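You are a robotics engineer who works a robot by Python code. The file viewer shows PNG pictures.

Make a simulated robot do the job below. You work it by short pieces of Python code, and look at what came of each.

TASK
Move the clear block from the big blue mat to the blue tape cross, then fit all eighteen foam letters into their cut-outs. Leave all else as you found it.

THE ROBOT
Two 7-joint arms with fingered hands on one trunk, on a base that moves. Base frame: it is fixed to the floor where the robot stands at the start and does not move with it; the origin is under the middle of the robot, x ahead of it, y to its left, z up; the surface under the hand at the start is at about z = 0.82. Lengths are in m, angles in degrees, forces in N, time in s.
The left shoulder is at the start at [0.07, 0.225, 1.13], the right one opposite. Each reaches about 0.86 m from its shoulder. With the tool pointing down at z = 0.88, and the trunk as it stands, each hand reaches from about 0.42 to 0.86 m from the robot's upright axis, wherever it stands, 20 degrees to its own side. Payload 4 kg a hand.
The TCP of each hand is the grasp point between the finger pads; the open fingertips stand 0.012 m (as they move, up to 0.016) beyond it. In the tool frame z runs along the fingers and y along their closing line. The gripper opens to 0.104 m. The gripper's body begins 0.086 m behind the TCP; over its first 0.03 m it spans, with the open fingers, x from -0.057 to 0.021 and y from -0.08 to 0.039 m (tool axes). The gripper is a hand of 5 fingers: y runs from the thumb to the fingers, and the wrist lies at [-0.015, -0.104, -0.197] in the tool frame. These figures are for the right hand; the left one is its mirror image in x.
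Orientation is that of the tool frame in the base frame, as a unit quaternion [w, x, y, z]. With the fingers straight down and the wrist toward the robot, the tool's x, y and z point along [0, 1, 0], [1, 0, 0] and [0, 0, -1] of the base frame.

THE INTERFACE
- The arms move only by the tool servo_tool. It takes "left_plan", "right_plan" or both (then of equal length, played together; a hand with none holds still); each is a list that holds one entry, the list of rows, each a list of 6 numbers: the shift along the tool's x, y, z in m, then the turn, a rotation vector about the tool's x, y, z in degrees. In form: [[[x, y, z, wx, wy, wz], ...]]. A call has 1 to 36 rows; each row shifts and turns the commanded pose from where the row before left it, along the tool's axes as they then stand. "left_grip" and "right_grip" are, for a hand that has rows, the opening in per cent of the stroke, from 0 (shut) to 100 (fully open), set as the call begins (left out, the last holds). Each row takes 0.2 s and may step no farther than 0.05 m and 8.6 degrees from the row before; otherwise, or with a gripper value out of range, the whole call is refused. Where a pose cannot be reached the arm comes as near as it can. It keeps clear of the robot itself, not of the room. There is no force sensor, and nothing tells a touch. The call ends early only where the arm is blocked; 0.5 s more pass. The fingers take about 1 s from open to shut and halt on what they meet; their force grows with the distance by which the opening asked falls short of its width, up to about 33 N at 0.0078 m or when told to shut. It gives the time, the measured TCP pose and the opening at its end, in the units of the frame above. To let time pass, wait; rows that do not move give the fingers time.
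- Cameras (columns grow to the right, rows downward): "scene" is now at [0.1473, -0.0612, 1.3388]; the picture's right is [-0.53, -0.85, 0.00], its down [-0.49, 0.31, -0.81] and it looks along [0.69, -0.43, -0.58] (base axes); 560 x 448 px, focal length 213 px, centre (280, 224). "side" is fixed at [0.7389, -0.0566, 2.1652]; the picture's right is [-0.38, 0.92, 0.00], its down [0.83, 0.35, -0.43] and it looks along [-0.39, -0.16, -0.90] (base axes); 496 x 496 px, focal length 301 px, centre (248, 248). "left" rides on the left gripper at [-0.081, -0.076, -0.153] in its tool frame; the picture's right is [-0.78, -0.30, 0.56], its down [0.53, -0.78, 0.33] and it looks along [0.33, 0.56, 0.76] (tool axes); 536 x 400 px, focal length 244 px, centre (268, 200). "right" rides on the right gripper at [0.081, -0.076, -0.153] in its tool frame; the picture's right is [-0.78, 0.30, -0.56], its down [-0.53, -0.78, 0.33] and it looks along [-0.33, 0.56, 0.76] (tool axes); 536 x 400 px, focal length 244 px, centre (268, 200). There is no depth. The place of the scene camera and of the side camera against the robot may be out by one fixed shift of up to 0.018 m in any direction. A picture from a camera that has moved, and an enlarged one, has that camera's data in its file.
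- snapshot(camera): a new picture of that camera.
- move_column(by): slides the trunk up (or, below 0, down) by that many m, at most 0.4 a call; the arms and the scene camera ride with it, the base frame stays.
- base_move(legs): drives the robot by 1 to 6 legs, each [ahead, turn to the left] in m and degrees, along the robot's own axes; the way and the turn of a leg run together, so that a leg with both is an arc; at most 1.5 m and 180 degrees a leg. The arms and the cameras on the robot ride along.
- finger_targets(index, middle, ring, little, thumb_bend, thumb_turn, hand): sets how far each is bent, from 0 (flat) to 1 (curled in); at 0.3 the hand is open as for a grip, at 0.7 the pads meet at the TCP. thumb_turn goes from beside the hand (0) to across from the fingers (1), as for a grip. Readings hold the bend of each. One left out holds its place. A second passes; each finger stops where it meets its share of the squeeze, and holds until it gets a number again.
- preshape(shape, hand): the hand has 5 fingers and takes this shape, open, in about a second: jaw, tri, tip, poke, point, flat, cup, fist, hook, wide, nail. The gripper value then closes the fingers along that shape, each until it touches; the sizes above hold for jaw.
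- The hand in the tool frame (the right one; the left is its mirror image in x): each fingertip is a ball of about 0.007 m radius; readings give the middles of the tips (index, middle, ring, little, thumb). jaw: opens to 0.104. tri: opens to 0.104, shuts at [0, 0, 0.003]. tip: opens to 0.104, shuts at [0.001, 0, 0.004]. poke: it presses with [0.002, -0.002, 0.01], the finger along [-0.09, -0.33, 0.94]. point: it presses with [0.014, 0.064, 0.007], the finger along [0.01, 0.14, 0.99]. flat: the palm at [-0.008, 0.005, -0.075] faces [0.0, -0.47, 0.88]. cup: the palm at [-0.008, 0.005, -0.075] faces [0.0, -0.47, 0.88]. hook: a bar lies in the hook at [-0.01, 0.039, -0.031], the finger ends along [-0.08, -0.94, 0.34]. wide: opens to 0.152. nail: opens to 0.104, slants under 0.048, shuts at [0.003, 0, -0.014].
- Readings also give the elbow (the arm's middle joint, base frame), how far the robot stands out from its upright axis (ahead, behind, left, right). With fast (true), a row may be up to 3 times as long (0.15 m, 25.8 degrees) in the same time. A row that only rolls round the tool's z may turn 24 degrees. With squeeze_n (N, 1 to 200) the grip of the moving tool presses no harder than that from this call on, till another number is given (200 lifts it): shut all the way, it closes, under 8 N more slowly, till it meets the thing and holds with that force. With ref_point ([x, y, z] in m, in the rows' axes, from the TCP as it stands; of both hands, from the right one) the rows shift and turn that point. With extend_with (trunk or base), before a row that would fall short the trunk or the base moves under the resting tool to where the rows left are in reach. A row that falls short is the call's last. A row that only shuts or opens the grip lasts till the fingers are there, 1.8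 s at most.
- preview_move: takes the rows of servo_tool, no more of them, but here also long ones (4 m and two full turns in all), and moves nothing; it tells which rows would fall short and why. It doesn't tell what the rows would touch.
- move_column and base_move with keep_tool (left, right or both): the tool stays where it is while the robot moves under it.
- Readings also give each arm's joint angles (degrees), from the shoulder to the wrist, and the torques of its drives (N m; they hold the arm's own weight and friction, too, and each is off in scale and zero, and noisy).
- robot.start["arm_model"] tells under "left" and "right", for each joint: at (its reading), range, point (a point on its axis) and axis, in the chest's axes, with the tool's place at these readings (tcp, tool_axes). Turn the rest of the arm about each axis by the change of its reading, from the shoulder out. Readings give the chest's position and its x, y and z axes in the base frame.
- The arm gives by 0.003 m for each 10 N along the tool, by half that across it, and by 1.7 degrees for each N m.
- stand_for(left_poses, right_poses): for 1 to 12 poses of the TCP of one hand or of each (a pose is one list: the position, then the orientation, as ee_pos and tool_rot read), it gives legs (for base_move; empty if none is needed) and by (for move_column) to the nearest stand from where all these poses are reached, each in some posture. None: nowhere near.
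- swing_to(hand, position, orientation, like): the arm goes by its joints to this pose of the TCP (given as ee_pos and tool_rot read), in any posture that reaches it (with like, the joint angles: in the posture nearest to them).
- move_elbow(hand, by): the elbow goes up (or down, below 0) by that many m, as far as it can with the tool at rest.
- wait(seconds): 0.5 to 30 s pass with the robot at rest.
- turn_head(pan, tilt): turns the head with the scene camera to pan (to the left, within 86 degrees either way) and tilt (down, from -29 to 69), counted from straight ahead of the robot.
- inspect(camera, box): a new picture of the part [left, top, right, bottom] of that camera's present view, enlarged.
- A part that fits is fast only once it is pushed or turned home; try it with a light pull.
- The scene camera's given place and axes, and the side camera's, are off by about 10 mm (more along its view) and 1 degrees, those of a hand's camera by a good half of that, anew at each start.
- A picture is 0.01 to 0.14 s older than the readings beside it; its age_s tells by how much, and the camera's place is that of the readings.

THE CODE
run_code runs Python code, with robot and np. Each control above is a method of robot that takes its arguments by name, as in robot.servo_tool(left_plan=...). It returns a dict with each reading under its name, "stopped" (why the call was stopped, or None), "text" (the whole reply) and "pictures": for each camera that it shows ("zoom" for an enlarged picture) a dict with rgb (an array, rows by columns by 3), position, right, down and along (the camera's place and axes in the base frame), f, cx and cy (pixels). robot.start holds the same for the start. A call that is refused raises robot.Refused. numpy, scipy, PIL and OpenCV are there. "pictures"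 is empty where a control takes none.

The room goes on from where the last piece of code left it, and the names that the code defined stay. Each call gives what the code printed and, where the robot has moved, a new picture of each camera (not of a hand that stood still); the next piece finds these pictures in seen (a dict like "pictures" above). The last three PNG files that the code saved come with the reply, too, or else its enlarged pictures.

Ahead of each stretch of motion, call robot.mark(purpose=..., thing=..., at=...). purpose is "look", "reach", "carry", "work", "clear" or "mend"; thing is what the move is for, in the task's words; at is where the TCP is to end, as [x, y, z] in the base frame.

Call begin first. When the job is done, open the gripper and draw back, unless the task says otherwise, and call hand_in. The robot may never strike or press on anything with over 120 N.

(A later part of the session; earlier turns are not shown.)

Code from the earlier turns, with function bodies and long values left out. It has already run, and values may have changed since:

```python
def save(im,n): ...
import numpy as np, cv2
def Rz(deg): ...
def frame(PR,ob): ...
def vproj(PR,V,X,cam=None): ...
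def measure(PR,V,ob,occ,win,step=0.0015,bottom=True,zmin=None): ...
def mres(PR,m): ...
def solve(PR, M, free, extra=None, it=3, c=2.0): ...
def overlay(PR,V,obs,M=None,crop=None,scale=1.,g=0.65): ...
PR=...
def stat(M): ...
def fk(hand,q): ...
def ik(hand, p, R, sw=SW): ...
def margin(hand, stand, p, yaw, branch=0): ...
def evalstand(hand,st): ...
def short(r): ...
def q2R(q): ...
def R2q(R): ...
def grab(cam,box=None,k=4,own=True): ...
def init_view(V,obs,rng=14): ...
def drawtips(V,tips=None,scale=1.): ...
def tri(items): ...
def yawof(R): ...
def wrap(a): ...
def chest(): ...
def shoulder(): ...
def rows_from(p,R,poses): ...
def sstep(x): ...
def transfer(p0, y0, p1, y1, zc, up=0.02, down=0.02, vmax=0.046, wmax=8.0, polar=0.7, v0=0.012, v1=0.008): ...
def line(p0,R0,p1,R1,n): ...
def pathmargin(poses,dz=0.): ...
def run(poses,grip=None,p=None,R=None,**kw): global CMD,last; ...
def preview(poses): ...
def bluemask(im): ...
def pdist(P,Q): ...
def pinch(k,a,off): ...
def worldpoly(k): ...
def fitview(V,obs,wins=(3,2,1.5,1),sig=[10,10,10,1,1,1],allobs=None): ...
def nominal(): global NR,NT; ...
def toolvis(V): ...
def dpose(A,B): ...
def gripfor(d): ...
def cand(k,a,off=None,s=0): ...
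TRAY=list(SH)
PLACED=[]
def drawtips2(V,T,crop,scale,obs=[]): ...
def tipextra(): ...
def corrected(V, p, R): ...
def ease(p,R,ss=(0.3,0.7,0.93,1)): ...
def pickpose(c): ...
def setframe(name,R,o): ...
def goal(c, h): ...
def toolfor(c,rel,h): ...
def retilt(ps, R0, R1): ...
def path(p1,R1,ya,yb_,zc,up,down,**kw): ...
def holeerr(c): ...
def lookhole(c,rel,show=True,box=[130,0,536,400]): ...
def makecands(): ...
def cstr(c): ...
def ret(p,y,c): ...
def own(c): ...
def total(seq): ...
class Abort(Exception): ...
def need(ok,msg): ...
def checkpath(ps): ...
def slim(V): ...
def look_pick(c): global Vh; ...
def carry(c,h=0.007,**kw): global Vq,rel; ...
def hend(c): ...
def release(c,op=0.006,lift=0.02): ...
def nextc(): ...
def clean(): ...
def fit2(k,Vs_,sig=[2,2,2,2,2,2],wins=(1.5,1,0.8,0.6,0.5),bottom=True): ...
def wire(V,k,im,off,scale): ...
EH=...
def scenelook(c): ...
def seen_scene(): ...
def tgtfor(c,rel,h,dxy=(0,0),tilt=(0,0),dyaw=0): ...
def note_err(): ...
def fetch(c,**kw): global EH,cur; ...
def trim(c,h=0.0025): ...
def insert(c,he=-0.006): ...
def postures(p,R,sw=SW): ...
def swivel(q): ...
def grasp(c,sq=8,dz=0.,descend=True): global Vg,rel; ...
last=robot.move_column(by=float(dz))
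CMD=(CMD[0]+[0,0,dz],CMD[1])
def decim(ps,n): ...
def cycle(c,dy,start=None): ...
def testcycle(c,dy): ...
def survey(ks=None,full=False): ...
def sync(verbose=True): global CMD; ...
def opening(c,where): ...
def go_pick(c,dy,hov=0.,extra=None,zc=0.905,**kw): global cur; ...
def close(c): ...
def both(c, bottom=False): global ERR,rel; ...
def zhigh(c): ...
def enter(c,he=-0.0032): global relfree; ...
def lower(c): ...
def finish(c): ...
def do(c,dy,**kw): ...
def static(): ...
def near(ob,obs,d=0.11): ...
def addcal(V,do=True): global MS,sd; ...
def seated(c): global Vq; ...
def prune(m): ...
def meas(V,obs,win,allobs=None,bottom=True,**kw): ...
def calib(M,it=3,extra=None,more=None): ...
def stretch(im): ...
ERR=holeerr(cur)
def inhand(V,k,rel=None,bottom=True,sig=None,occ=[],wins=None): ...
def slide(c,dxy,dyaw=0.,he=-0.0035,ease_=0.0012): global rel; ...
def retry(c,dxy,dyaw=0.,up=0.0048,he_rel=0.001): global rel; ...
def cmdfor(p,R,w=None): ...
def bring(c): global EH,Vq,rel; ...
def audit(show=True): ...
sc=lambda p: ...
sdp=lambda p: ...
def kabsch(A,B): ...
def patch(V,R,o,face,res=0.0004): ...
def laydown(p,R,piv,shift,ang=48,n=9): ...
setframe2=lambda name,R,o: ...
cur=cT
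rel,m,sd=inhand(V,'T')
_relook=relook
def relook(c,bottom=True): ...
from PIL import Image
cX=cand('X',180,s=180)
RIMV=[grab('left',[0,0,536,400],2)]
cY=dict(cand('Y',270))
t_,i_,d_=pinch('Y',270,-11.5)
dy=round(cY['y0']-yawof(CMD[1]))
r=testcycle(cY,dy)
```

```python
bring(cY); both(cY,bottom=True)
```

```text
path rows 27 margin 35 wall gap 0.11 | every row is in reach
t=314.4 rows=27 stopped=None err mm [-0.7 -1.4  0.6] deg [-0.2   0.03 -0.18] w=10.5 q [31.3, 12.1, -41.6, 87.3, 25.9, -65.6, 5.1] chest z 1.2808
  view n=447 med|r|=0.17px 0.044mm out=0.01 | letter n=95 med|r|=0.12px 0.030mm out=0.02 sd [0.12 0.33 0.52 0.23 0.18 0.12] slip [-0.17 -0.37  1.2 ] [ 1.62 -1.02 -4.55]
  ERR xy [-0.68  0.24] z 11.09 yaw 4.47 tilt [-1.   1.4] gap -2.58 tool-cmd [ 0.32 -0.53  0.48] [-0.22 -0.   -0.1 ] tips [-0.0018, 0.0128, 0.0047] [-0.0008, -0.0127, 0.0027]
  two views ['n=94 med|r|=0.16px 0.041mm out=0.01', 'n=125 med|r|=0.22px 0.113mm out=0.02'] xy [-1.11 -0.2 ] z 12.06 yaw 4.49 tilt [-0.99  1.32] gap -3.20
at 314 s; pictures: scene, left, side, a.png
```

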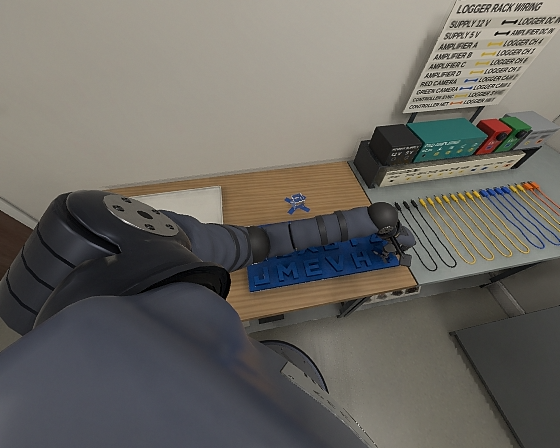

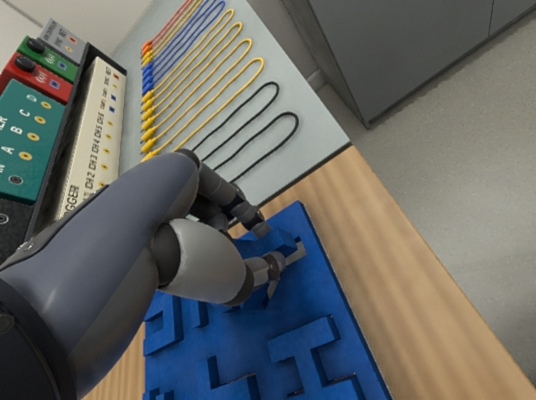

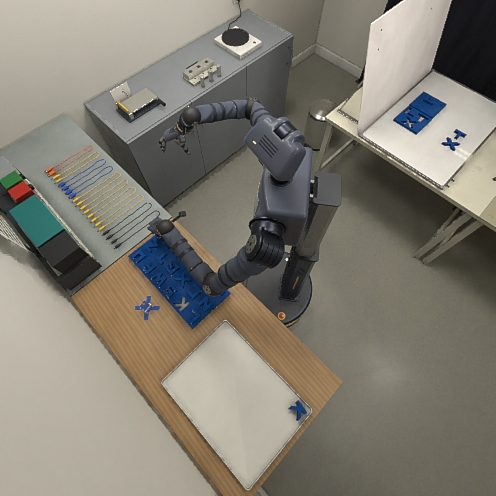

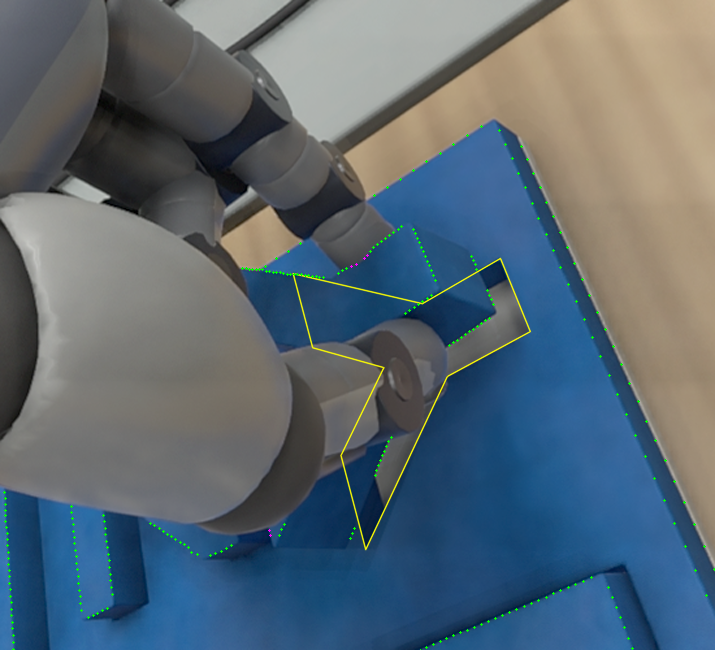

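```python
trim(cY); both(cY,bottom=True)
```

```text
t=315.4 rows=3 stopped=None err mm [ 0.7 -1.6 -0.9] deg [-0.34 -0.04  0.  ] w=10.5 q [30.9, 13.3, -42.5, 86.2, 28.7, -61.6, -0.2] chest z 1.2808
  view n=454 med|r|=0.16px 0.041mm out=0.00 | letter n=94 med|r|=0.07px 0.017mm out=0.03 sd [0.1  0.35 0.5  0.24 0.19 0.13] slip [0.48 0.5  1.06] [ 0.19 -0.01  0.08]
  ERR xy [0.69 1.14] z 1.14 yaw -0.02 tilt [ 0.08 -0.  ] gap -0.41 tool-cmd [ 0.54 -0.79 -0.2 ] [-0.31  0.01  0.01] tips [-0.0018, 0.0128, 0.0047] [-0.0008, -0.0127, 0.0027]
  two views ['n=95 med|r|=0.07px 0.019mm out=0.03', 'n=107 med|r|=0.10px 0.053mm out=0.00'] xy [0.5  0.99] z 1.48 yaw -0.01 tilt [ 0.1  -0.02] gap -0.17
at 315 s; pictures: scene, left, side, a.png
```

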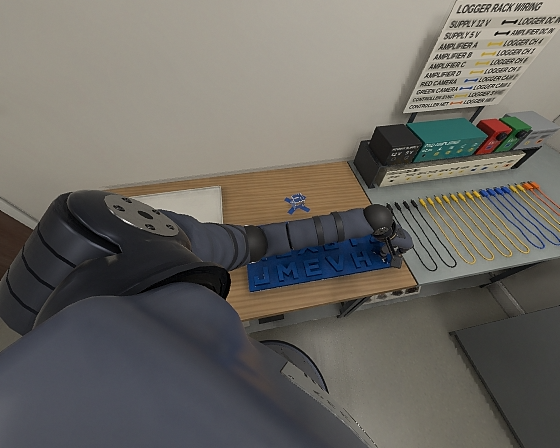

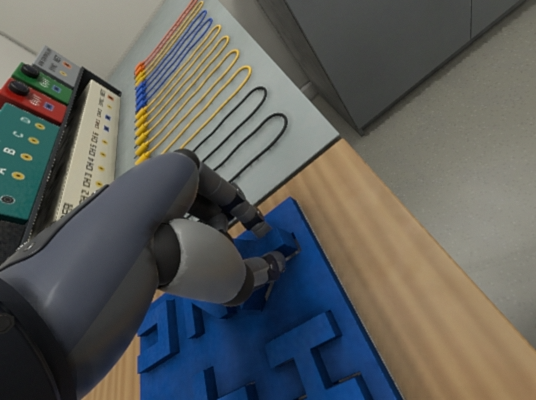

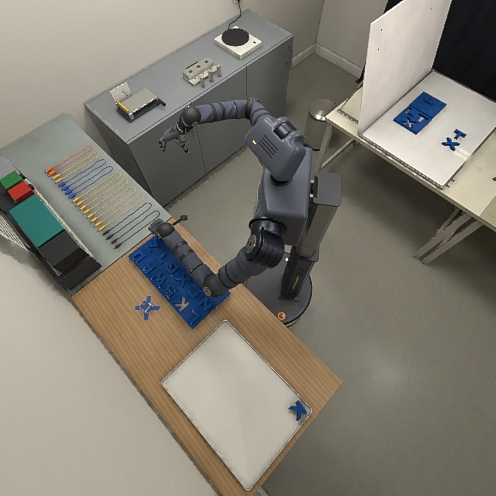

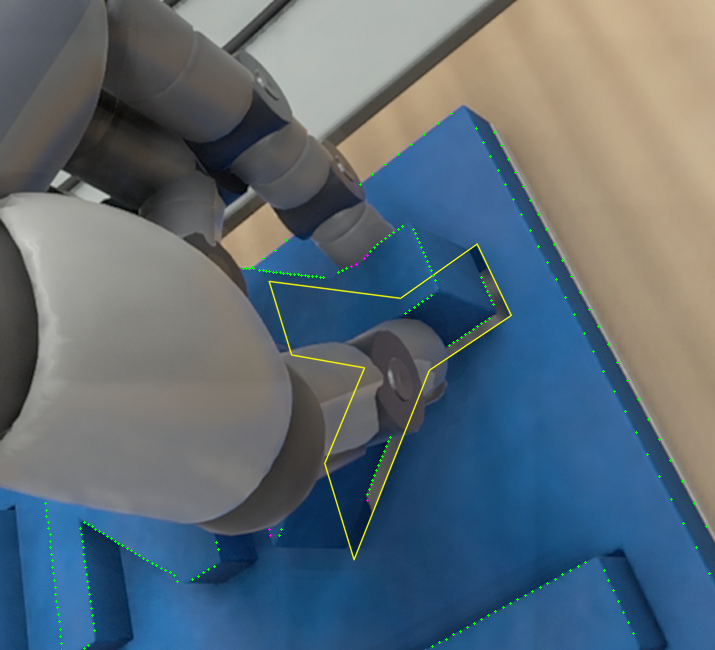

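```python
enter(cY); both(cY)
```

```text
last correction [-0.41  0.66 -0.13] [-0.13  0.01  0.03]
t=316.5 rows=4 stopped=None err mm [-0.4  0.4  2.9] deg [-0.3   0.09 -0.03] w=9.5 q [30.7, 13.3, -42.5, 86.0, 28.5, -61.1, -0.2] chest z 1.2805
  view n=446 med|r|=0.16px 0.041mm out=0.01 | letter n=72 med|r|=0.10px 0.026mm out=0.04 sd [0.15 0.43 0.53 0.66 0.52 0.11] slip [ 0.9   0.91 -0.54] [ 0.38 -0.06  7.01]
  ERR xy [0.98 0.96] z 0.33 yaw -6.96 tilt [0.38 0.35] gap -4.05 tool-cmd [ 0.19 -0.77  2.86] [-0.34  0.07  0.02] tips [-0.0018, 0.0119, 0.0037] [0.0003, -0.0129, 0.0027]
Traceback (most recent call last):
  File "code102", line 1, in <module>
    enter(cY); both(cY)
    ~~~~~^^^^
  File "code84", line 24, in relook
    _relook(c,bottom); need(len(Vq['m']['e'])>75,'letter not seen in the hand')
                       ~~~~^^^^^^^^^^^^^^^^^^^^^^^^^^^^^^^^^^^^^^^^^^^^^^^^^^^^
Abort: letter not seen in the hand
at 316 s; pictures: scene, side, a.png
```

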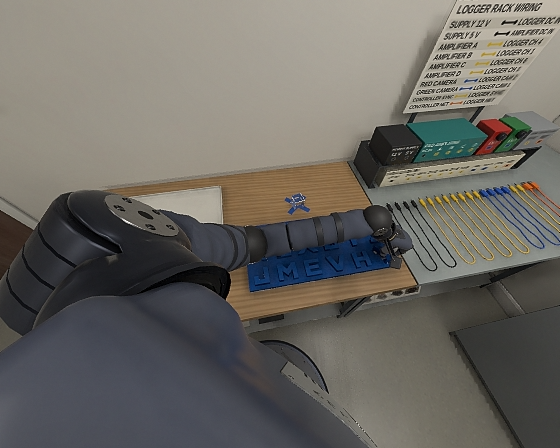

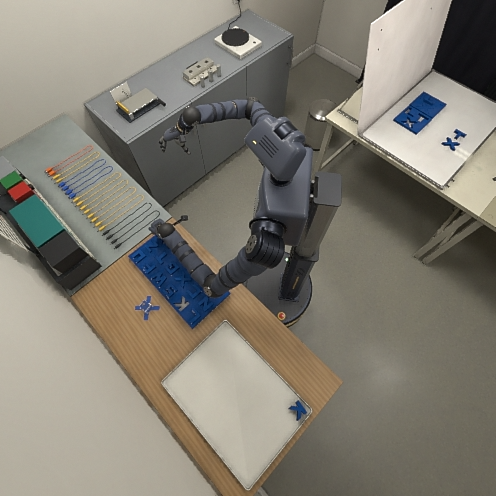

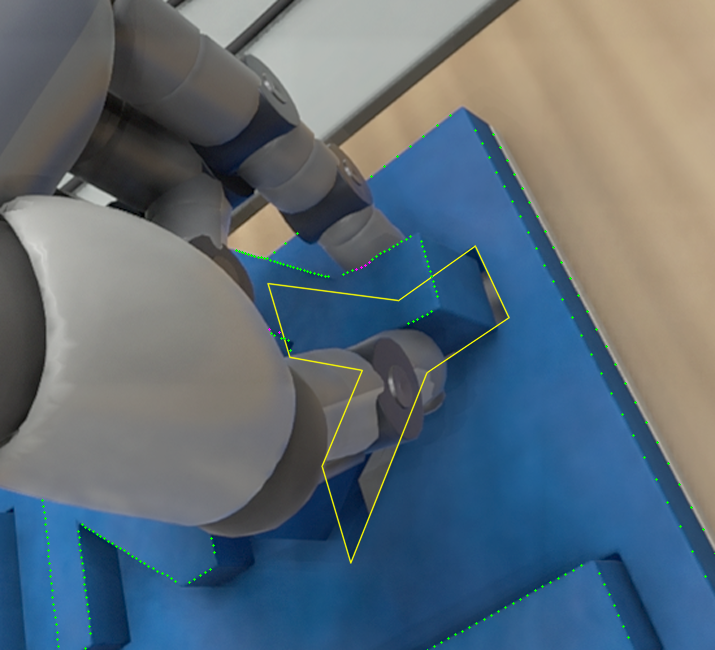

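```python
both(cY); print(last['left_fingertips']); print({k:v for k,v in last.items() if 'bend' in k or 'finger' in k})
print(EH)
```

```text
two views ['n=72 med|r|=0.19px 0.048mm out=0.03', 'n=63 med|r|=0.29px 0.151mm out=0.02'] xy [0.28 0.49] z 0.81 yaw -7.02 tilt [-0.03  1.14] gap -3.82
[[-0.0018, 0.0119, 0.0037], [0.0078, -0.0019, -0.0594], [0.0246, -0.0052, -0.0653], [0.037, -0.006, -0.0702], [0.0003, -0.0129, 0.0027]]
{'left_bend': [0.65, 1.0, 1.0, 1.0, 0.67, 1.0], 'left_fingertips': [[-0.0018, 0.0119, 0.0037], [0.0078, -0.0019, -0.0594], [0.0246, -0.0052, -0.0653], [0.037, -0.006, -0.0702], [0.0003, -0.0129, 0.0027]], 'right_bend': [0.3, 0.3, 0.3, 0.3, 0.3, 0.97], 'right_fingertips': [[0.0054, 0.0583, 0.0029], [-0.011, 0.0597, 0.0033], [-0.0281, 0.0595, 0.0004], [-0.0428, 0.0569, -0.0191], [0.0, -0.0591, 0.002]]}
[(array([ 0.32, -0.53,  0.48]), array([-0.22, -0.  , -0.1 ])), (array([ 0.54, -0.79, -0.2 ]), array([-0.31,  0.01,  0.01]))]
at 316 s; pictures: 2535_zoom.png, 2536_zoom.png, 2537_zoom.png
```

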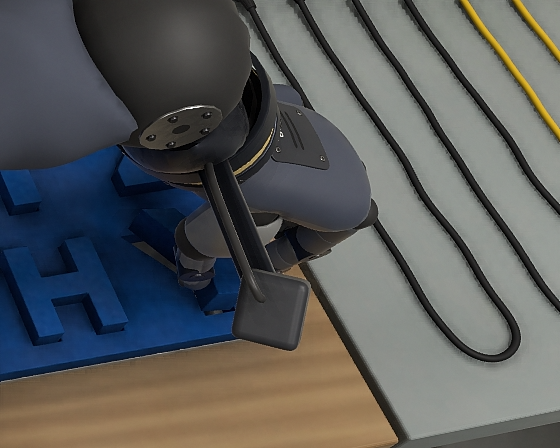

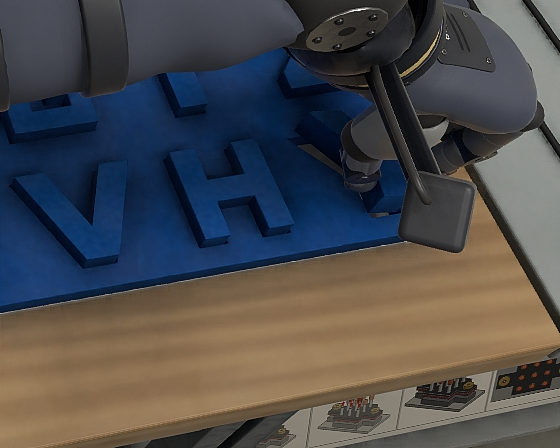

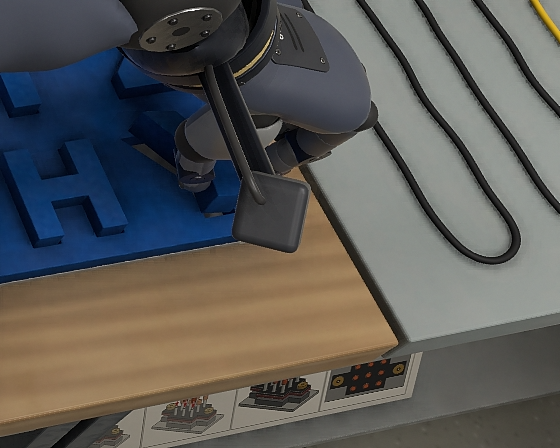

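```python
p,R=CMD
Rg,_=goal(cY,0); d=Rg@np.r_[-0.6,-0.7,0]*1e-3
o=p+R@rel[1]; R2=Rz(7.0)@R; p2=o+d-R2@rel[1]
robot.mark(purpose='mend',thing='foam letter Y',at=(p2+[0,0,0.0048]).tolist())
need(run([(p+[0,0,0.0045],R),(p2+[0,0,0.0056],R2),(p2+[0,0,0.005],R2)]),'stopped')
_relook(cY,True); note_err(); both(cY,bottom=True)
```

```text
t=317.2 rows=3 stopped=None err mm [ 0.6 -0.1  1.3] deg [-0.15 -0.03  0.21] w=9.5 q [29.2, 11.5, -41.5, 87.8, 21.1, -63.8, 8.1] chest z 1.2804
  view n=402 med|r|=0.19px 0.052mm out=0.00 | letter n=87 med|r|=0.30px 0.076mm out=0.05 sd [0.17 0.37 0.57 0.26 0.23 0.16] slip [-0.08  0.69  2.68] [-2.09 -1.92 -0.94]
  ERR xy [ 0.58 -0.69] z 1.25 yaw 1.00 tilt [-2.06 -0.85] gap -0.16 tool-cmd [ 0.66 -0.31  0.96] [-0.07  0.05  0.25] tips [-0.0018, 0.0119, 0.0037] [-0.0011, -0.0122, 0.0034]
  two views ['n=83 med|r|=0.40px 0.103mm out=0.04', 'n=133 med|r|=0.41px 0.217mm out=0.01'] xy [ 0.18 -1.34] z 2.51 yaw 0.93 tilt [-1.95 -1.53] gap -0.60
at 317 s; pictures: scene, left, side, a.png
```

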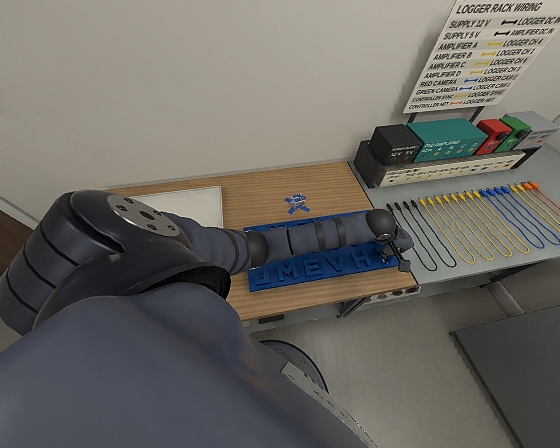

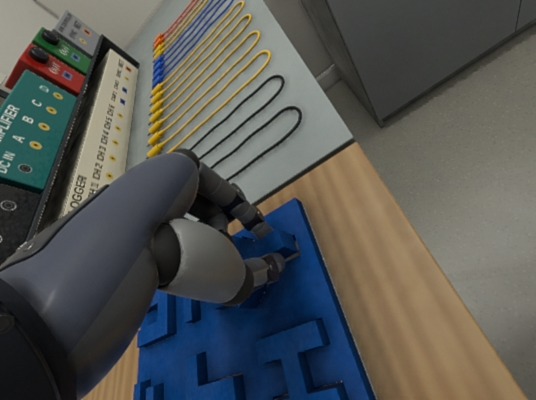

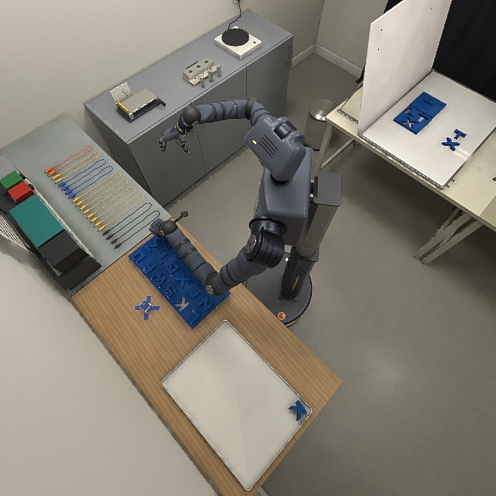

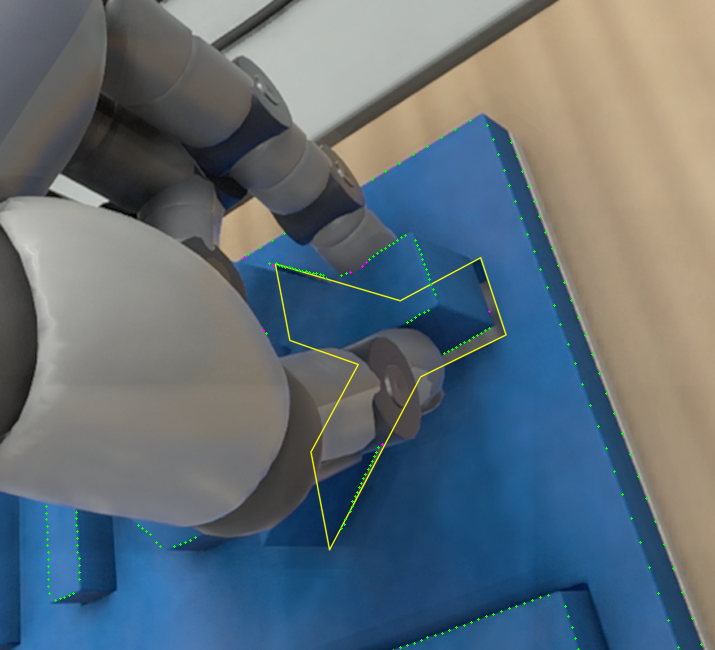

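```python
for i in range(3):
    _relook(cY,True); both(cY,bottom=True)
r=robot.inspect(camera='left',box=[222,205,322,325]); a=r['pictures']['zoom']['rgb'].astype(float); print(a.shape)
a=np.clip((a/255)**0.6*300-20,0,255).astype(np.uint8); Image.fromarray(a).resize((a.shape[1]*2,a.shape[0]*2),Image.BICUBIC).save('z.png')
```

```text
relook (c, bottom=True) ('rel', 'grab', 'Vq', 'setframe', 'static', 'fitview', 'inhand', 'near', 'holeerr', 'ERR', 'last', 'print', 'stat', 'round', 'dpose', 'toolvis', 'CMD', 'vproj', 'PR', 'frame', 'save', 'overlay') (None, 'k', 'left', (130, 0, 536, 400), 3, 'F', 'f', 'tool', 1, 0, 'H', 'L', (2.5, 2, 1.5, 1), (1.5, 1.5, 1.5, 0.15, 0.15, 0.15), ('wins', 'sig', 'allobs'), ('bottom', 'occ'), (1,), 'M', 'm', 'left_fingertips', '  view', '| letter', 'sd', 2, 'slip', -1, '  ERR xy', 'xy', 'z %.2f yaw %.2f tilt', 'z', 'yaw', 'tilt', 'gap %.2f', 'gap', 'tool-cmd', 'tips', 4, 250, 300, 1.3, ('crop', 'scale'), 'a.png')
  view n=403 med|r|=0.20px 0.050mm out=0.00 | letter n=87 med|r|=0.28px 0.072mm out=0.07 sd [0.17 0.37 0.57 0.26 0.23 0.16] slip [0.68 0.7  1.42] [ 0.73 -0.03 -0.07]
  ERR xy [ 0.62 -0.6 ] z 1.13 yaw 1.04 tilt [-2.02 -0.8 ] gap -0.22 tool-cmd [ 0.66 -0.31  0.96] [-0.07  0.05  0.25] tips [-0.0018, 0.0119, 0.0037] [-0.0011, -0.0122, 0.0034]
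  two views ['n=84 med|r|=0.41px 0.103mm out=0.05', 'n=132 med|r|=0.40px 0.212mm out=0.01'] xy [ 0.19 -1.3 ] z 2.48 yaw 0.97 tilt [-1.91 -1.52] gap -0.57
  view n=403 med|r|=0.20px 0.050mm out=0.00 | letter n=86 med|r|=0.31px 0.080mm out=0.03 sd [0.17 0.37 0.57 0.26 0.23 0.16] slip [0.62 0.65 1.32] [ 0.68 -0.09 -0.02]
  ERR xy [ 0.6  -0.65] z 1.20 yaw 1.01 tilt [-2.04 -0.84] gap -0.19 tool-cmd [ 0.66 -0.31  0.97] [-0.07  0.05  0.25] tips [-0.0018, 0.0119, 0.0037] [-0.0011, -0.0122, 0.0034]
  two views ['n=84 med|r|=0.39px 0.100mm out=0.05', 'n=134 med|r|=0.41px 0.214mm out=0.01'] xy [ 0.2  -1.29] z 2.45 yaw 0.97 tilt [-1.92 -1.51] gap -0.56
  view n=402 med|r|=0.19px 0.050mm out=0.00 | letter n=87 med|r|=0.30px 0.077mm out=0.05 sd [0.17 0.38 0.57 0.26 0.23 0.16] slip [0.61 0.64 1.29] [ 0.68 -0.1  -0.01]
  ERR xy [ 0.6  -0.65] z 1.20 yaw 1.00 tilt [-2.05 -0.84] gap -0.19 tool-cmd [ 0.66 -0.31  0.96] [-0.07  0.05  0.25] tips [-0.0018, 0.0119, 0.0037] [-0.0011, -0.0122, 0.0034]
  two views ['n=84 med|r|=0.39px 0.100mm out=0.05', 'n=132 med|r|=0.40px 0.213mm out=0.01'] xy [ 0.19 -1.3 ] z 2.47 yaw 0.96 tilt [-1.93 -1.51] gap -0.57
(400, 536, 3)
at 317 s; pictures: a.png, z.png
```

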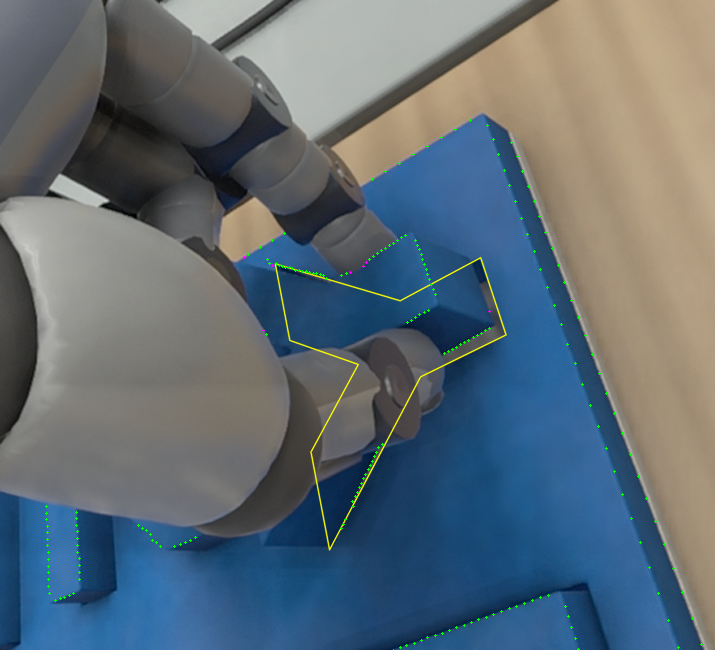

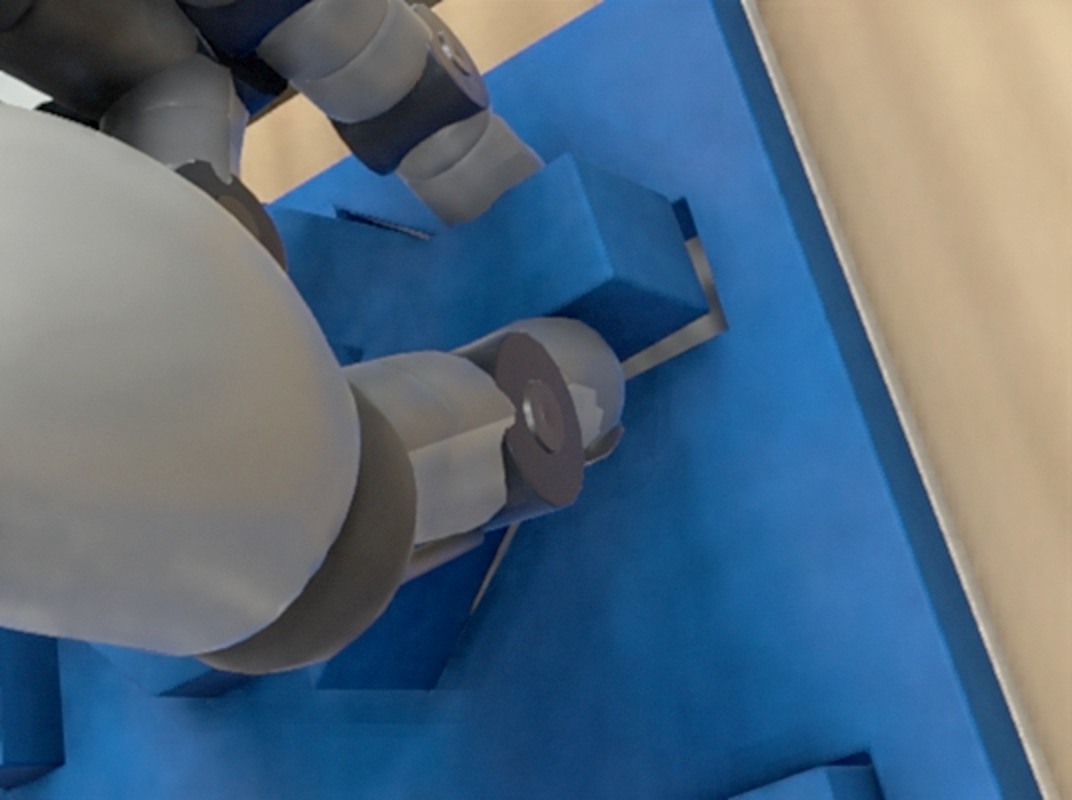

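```python
Vs,Ms=scenelook(cY); ob=('F','Y','fY')
def sub(m,keep):
    n=len(m['e']); return {k:(v[keep] if isinstance(v,np.ndarray) and len(v)==n else v) for k,v in m.items()}
m=measure(PR,Vq,ob,[ob],1.0,step=0.001)
for e in np.unique(m['e']):
    for lv in np.unique(m['lv']):
        s=(m['e']==e)&(m['lv']==lv)
        if s.any(): print('L',e,lv,s.sum(),m['t'][s].round(2).min(),m['t'][s].round(2).max(),mres(PR,m)[s].round(1))
ms=measure(PR,Vs,ob,[ob],1.0,step=0.001)
for e in np.unique(ms['e']):
    for lv in np.unique(ms['lv']):
        s=(ms['e']==e)&(ms['lv']==lv)
        if s.any(): print('S',e,lv,s.sum(),ms['t'][s].round(2).min(),ms['t'][s].round(2).max(),mres(PR,ms)[s].round(1))
q=vproj(PR,Vs,frame(PR,ob)[1]); save(overlay(PR,Vs,[('H','Y')],[ms],crop=[q[0]-110,q[1]-90,q[0]+110,q[1]+110],scale=4,g=0.5),'b.png')
q=vproj(PR,Vq,frame(PR,ob)[1]); save(overlay(PR,Vq,[ob],[m],crop=[q[0]-120,q[1]-130,q[0]+220,q[1]+200],scale=3,g=0.5),'a.png')
```

```text
L 1 1.0 18 0.05 0.55 [-2.3 -2.  -0.7 -2.4  0.4  0.4  0.1  0.2  0.3  0.3  0.2  0.2  0.3  0.5  0.5  0.3 -0.  -2.6]
L 2 0.0 6 0.65 0.9 [1.  1.3 1.5 2.  1.6 1.2]
L 2 1.0 12 0.35 0.9 [-1.7 -1.7 -1.5 -1.4 -1.1 -0.6 -0.4 -0.2 -0.1  0.3  0.7  0.7]
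L 3 0.0 12 0.13 0.87 [-1.1 -0.8 -0.2  0.3  0.4  0.5  1.4  1.7  1.4  2.1  2.6  2.6]
L 3 1.0 11 0.2 0.87 [ 8.5  9.   9.1  9.2  9.3  9.4 -9.  -9.1 -9.3 -9.7 -9.9]
L 4 0.0 17 0.1 0.9 [-0.5 -0.1  0.4  0.2  0.4  0.7  1.1  1.2  1.4  2.9  5.6  8.2  8.8  8.4  5.8  3.3  2.3]
L 5 0.0 21 0.05 0.71 [ 0.9 -3.  -3.  -2.6 -2.2 -1.8 -1.  -0.4  0.4  0.3  0.   0.  -0.1 -0.3 -1.1 -3.5  1.5 -2.8 -7.2  2.8  7.9]
L 7 0.0 4 0.55 0.68 [ 9.6  1.9 -4.6 -9.5]
S 0 0.0 14 0.11 0.89 [-1.2 -1.6 -0.7 -1.4 -1.5 -1.  -0.8 -0.9 -1.  -0.9 -0.8 -0.4 -0.1 -0.3]
S 1 0.0 23 0.05 0.63 [-2.6 -2.5 -2.3 -2.  -1.7 -1.8 -2.  -2.2 -2.  -2.  -2.  -2.  -1.9 -1.8 -1.5 -1.4 -1.1 -0.9 -0.8 -0.6 -0.3 -0.2  0. ]
S 1 1.0 34 0.05 0.95 [-1.3 -1.3 -0.4  0.7  0.   1.3  1.5  1.4  1.4  1.1  1.   1.1  1.4  1.4  1.3  1.3  1.1  1.   1.1  1.   1.1  1.   1.   1.1  1.2  1.2  1.2  1.1  1.1
  1.2  0.7  5.8  0.9 -4.3]
S 2 0.0 6 0.65 0.9 [1.3 1.3 1.4 1.3 1.2 1.3]
S 2 1.0 10 0.45 0.9 [-1.3 -0.5 -0.4 -0.2 -0.2 -0.1  0.1  0.4  0.4  0.2]
S 3 0.0 12 0.13 0.87 [-1.4 -1.2 -0.9 -0.6 -0.6 -0.5 -0.2 -0.1  0.1  0.3  0.8  0.8]
S 3 1.0 12 0.13 0.87 [-3.7 -3.9 -3.9 -3.7 -3.5 -3.4 -3.6 -3.7 -3.7 -3.8 -4.1 -4.3]
S 4 0.0 14 0.15 0.8 [-0.1  0.4 -0.  -0.2 -0.2 -0.   0.1  0.2  1.   2.4  3.4  3.7 -0.2  2. ]
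S 8 0.0 9 0.5 0.91 [-1.2 -0.1 -0.3  0.4  0.3  0.3  0.3  0.2  0.5]
at 317 s; pictures: b.png, a.png
```

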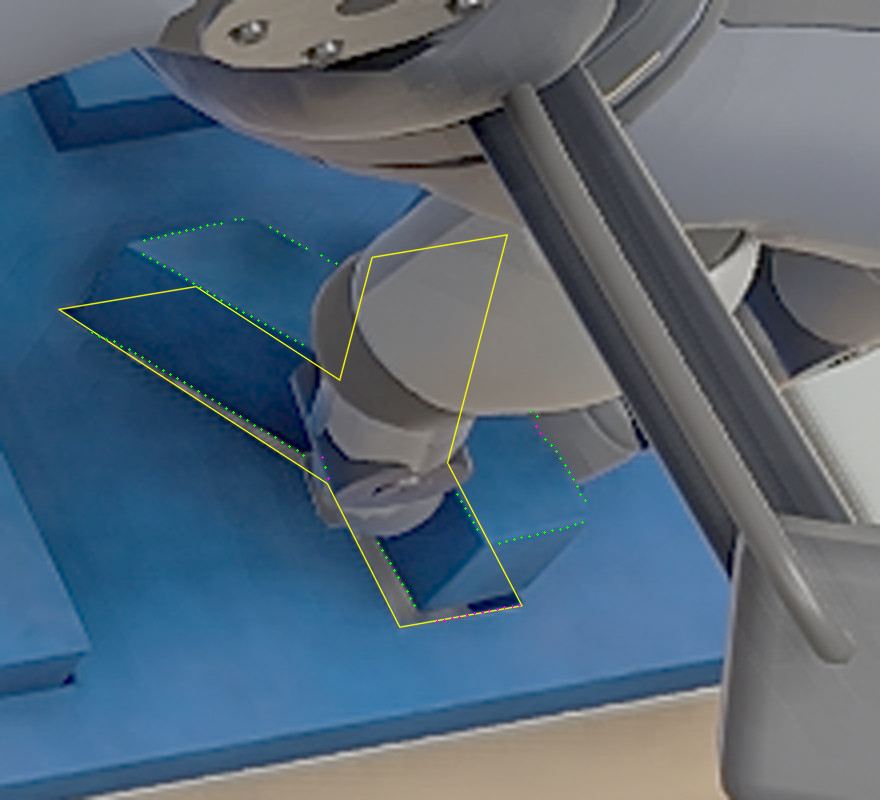

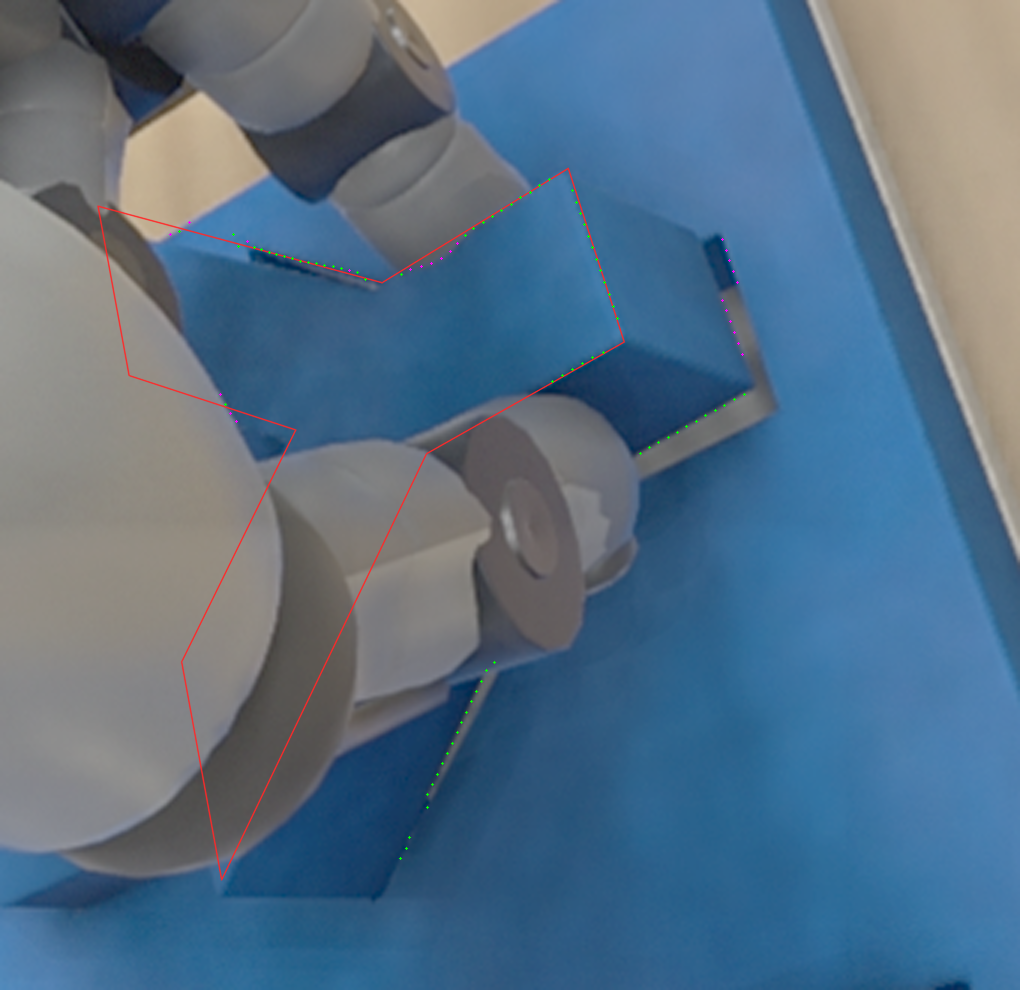

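```python
def jointfit(k,VL,VS,dropL=[],dropS=[],wins=(1.2,1,0.8,0.6,0.5,0.4)):
    ob=('F',k,'f'+k)
    for win in wins:
        out=[]
        for V,dr in ((VL,dropL),(VS,dropS)):
            m=measure(PR,V,ob,[ob],win,step=0.0007); keep=np.ones(len(m['e']),bool)
            for e,lv,t0,t1 in dr: keep&=~((m['e']==e)&(m['lv']==lv)&(m['t']>=t0)&(m['t']<=t1))
            out.append(sub(m,keep))
        sd=solve(PR,out,{'f'+k:(PR['f'+k].copy(),[3,3,3,3,3,3])})
    return out,sd['f'+k]
out,sd=jointfit('Y',Vq,Vs,[(5,0,0,1),(3,1,0,1),(4,0,0.5,1),(7,0,0,1),(1,1,0,0.2)],[(3,1,0,1),(4,0,0.5,1),(1,1,0.85,1)])
print([stat([m]) for m in out],sd.round(2)); print(holeerr(cY))
out,sd=jointfit('Y',Vq,Vs,[(5,0,0,0.45),(4,0,0.5,1),(7,0,0,1),(1,1,0,0.2),(3,1,0.5,1)],[(4,0,0.5,1),(1,1,0.85,1)],wins=(0.6,0.5,0.4))
print([stat([m]) for m in out],sd.round(2)); print(holeerr(cY))
q=vproj(PR,Vs,frame(PR,ob)[1]); save(overlay(PR,Vs,[('H','Y'),ob],[out[1]],crop=[q[0]-110,q[1]-90,q[0]+110,q[1]+110],scale=4,g=0.5),'b.png')
q=vproj(PR,Vq,frame(PR,ob)[1]); save(overlay(PR,Vq,[ob],[out[0]],crop=[q[0]-120,q[1]-130,q[0]+220,q[1]+200],scale=3,g=0.5),'a.png')
```

```text
['n=81 med|r|=0.16px 0.040mm out=0.00', 'n=162 med|r|=0.16px 0.084mm out=0.00'] [0.1  0.2  0.29 0.16 0.33 0.3 ]
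{'xy': array([-0.81, -0.22]), 'z': np.float64(3.41), 'zlo': np.float64(3.0), 'yaw': np.float64(3.42), 'tilt': array([ 0.61, -1.15]), 'gap': np.float64(-2.26)}
['n=103 med|r|=0.15px 0.039mm out=0.01', 'n=167 med|r|=0.17px 0.092mm out=0.00'] [0.08 0.19 0.28 0.16 0.14 0.1 ]
{'xy': array([-0.7 , -0.25]), 'z': np.float64(3.28), 'zlo': np.float64(2.8), 'yaw': np.float64(3.24), 'tilt': array([ 0.44, -1.18]), 'gap': np.float64(-2.07)}
at 317 s; pictures: b.png, a.png
```

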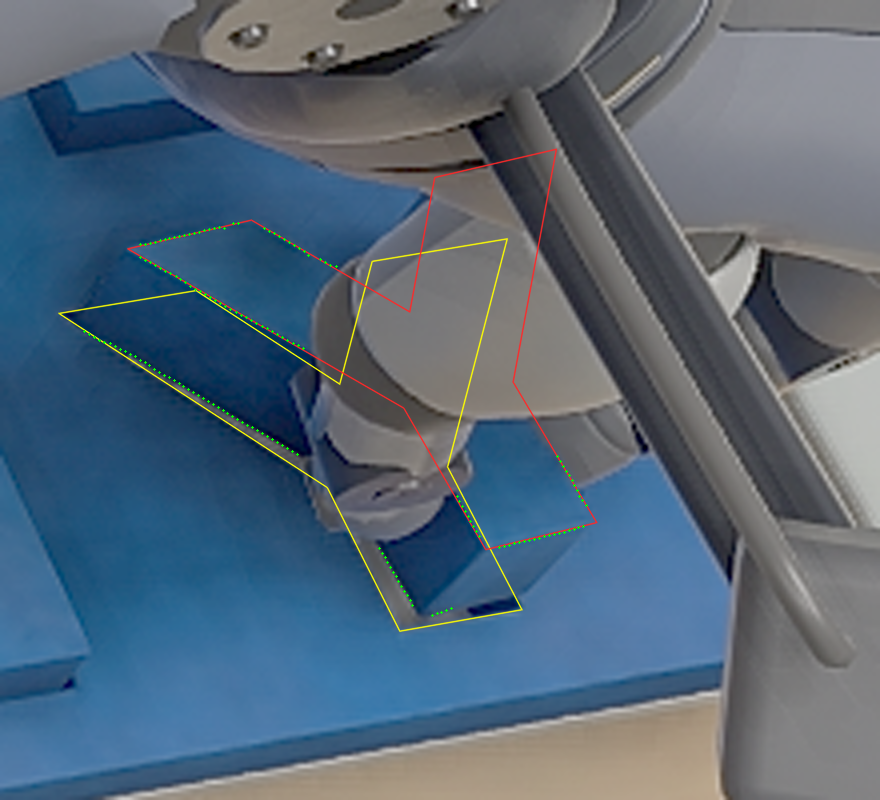

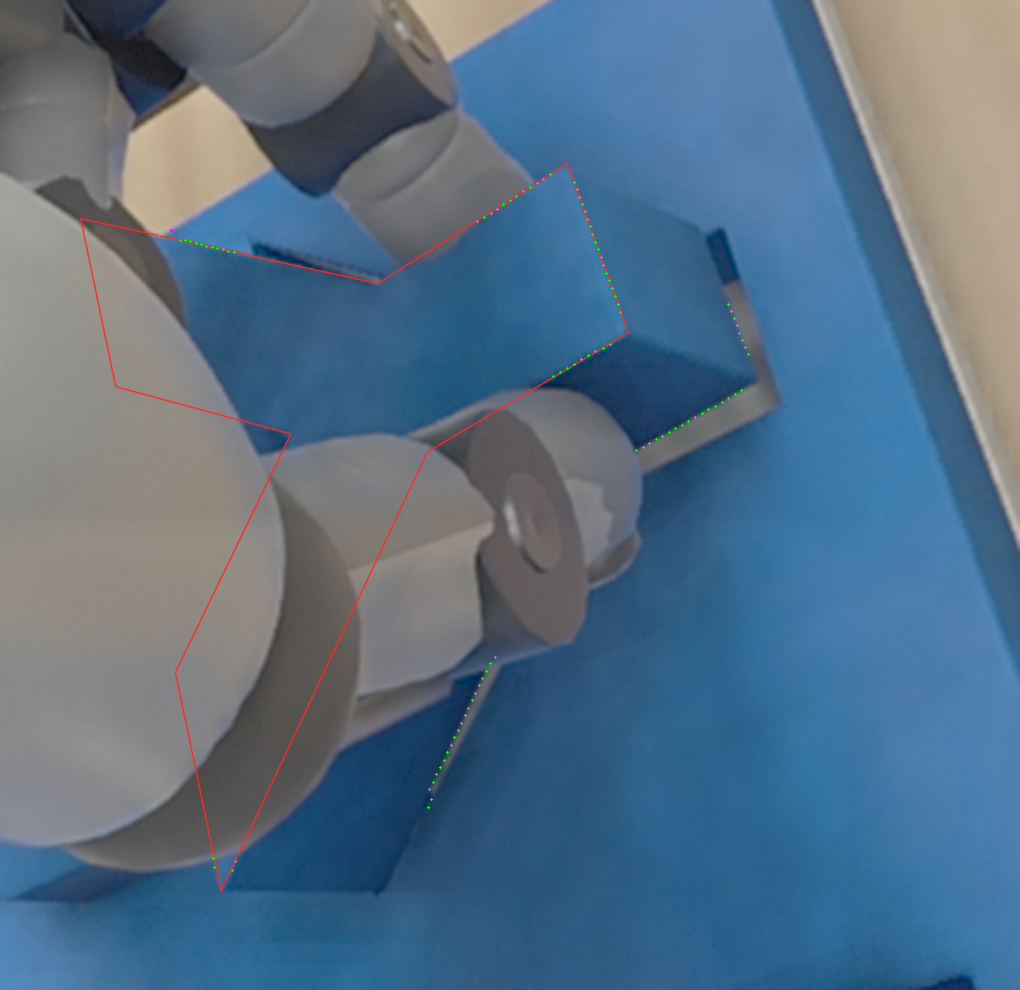

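```python
def setrel(k):
    global rel,ERR
    T=toolvis(Vq); R,o=frame(PR,('F',k,'f'+k)); rel=(T[1].T@R,T[1].T@(o-T[0])); ERR=holeerr(cur)
setrel('Y'); relY=rel
robot.mark(purpose='carry',thing='foam letter Y',at=toolfor(cY,rel,-0.006)[0].tolist())
pt,Rt=cmdfor(*tgtfor(cY,rel,0.0016)); print(dpose((pt,Rt),CMD))
need(run([(pt+[0,0,0.0006],Rt),(pt,Rt)]),'stopped')
def lookY():
    global Vs
    _relook(cY,True); print('tips',last['left_fingertips'][0],last['left_fingertips'][4])
    Vs,Ms=scenelook(cY)
    out,sd=jointfit('Y',Vq,Vs,[(5,0,0,0.45),(3,1,0,1),(4,0,0.5,1),(7,0,0,1),(1,1,0,0.2)],[(3,1,0,1),(4,0,0.5,1),(1,1,0.85,1)])
    print([stat([m]) for m in out],sd.round(2)); setrel('Y'); print(ERR)
    ob=('F','Y','fY')
    q=vproj(PR,Vs,frame(PR,ob)[1]); save(overlay(PR,Vs,[('H','Y'),ob],[out[1]],crop=[q[0]-110,q[1]-90,q[0]+110,q[1]+110],scale=4,g=0.5),'b.png')
    q=vproj(PR,Vq,frame(PR,ob)[1]); save(overlay(PR,Vq,[('H','Y'),ob],[out[0]],crop=[q[0]-120,q[1]-130,q[0]+220,q[1]+200],scale=3,g=0.5),'a.png')
lookY(); note_err(); print(EH)
```

```text
(array([ 0.5 , -0.48, -0.98]), array([ 1.31, -0.03, -3.08]))
t=318.1 rows=2 stopped=None err mm [-0.  -0.9 -0.3] deg [-0.28 -0.03  0.29] w=9.5 q [30.6, 11.9, -42.0, 86.1, 24.9, -63.7, 4.5] chest z 1.2818
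  view n=413 med|r|=0.17px 0.046mm out=0.00 | letter n=100 med|r|=0.12px 0.030mm out=0.05 sd [0.12 0.3  0.47 0.24 0.19 0.12] slip [0.46 0.48 1.11] [ 0.23 -0.17  0.  ]
  ERR xy [0.29 1.66] z 0.19 yaw 0.19 tilt [-0.03  0.14] gap -0.92 tool-cmd [ 1.49 -0.81  0.01] [-0.26 -0.07  0.28] tips [-0.0018, 0.0119, 0.0037] [-0.0011, -0.0122, 0.0034]
tips [-0.0018, 0.0119, 0.0037] [-0.0011, -0.0122, 0.0034]
['n=92 med|r|=0.13px 0.034mm out=0.01', 'n=157 med|r|=0.09px 0.049mm out=0.00'] [0.08 0.21 0.32 0.16 0.15 0.1 ]
{'xy': array([-0.24,  1.05]), 'z': np.float64(1.39), 'zlo': np.float64(1.37), 'yaw': np.float64(0.21), 'tilt': array([-0.06, -0.  ]), 'gap': np.float64(-0.32)}
[(array([ 0.32, -0.53,  0.48]), array([-0.22, -0.  , -0.1 ])), (array([ 0.54, -0.79, -0.2 ]), array([-0.31,  0.01,  0.01])), (array([ 0.66, -0.31,  0.96]), array([-0.07,  0.05,  0.25])), (array([ 1.49, -0.81,  0.01]), array([-0.26, -0.07,  0.28]))]
at 318 s; pictures: scene, left, side, b.png, a.png
```

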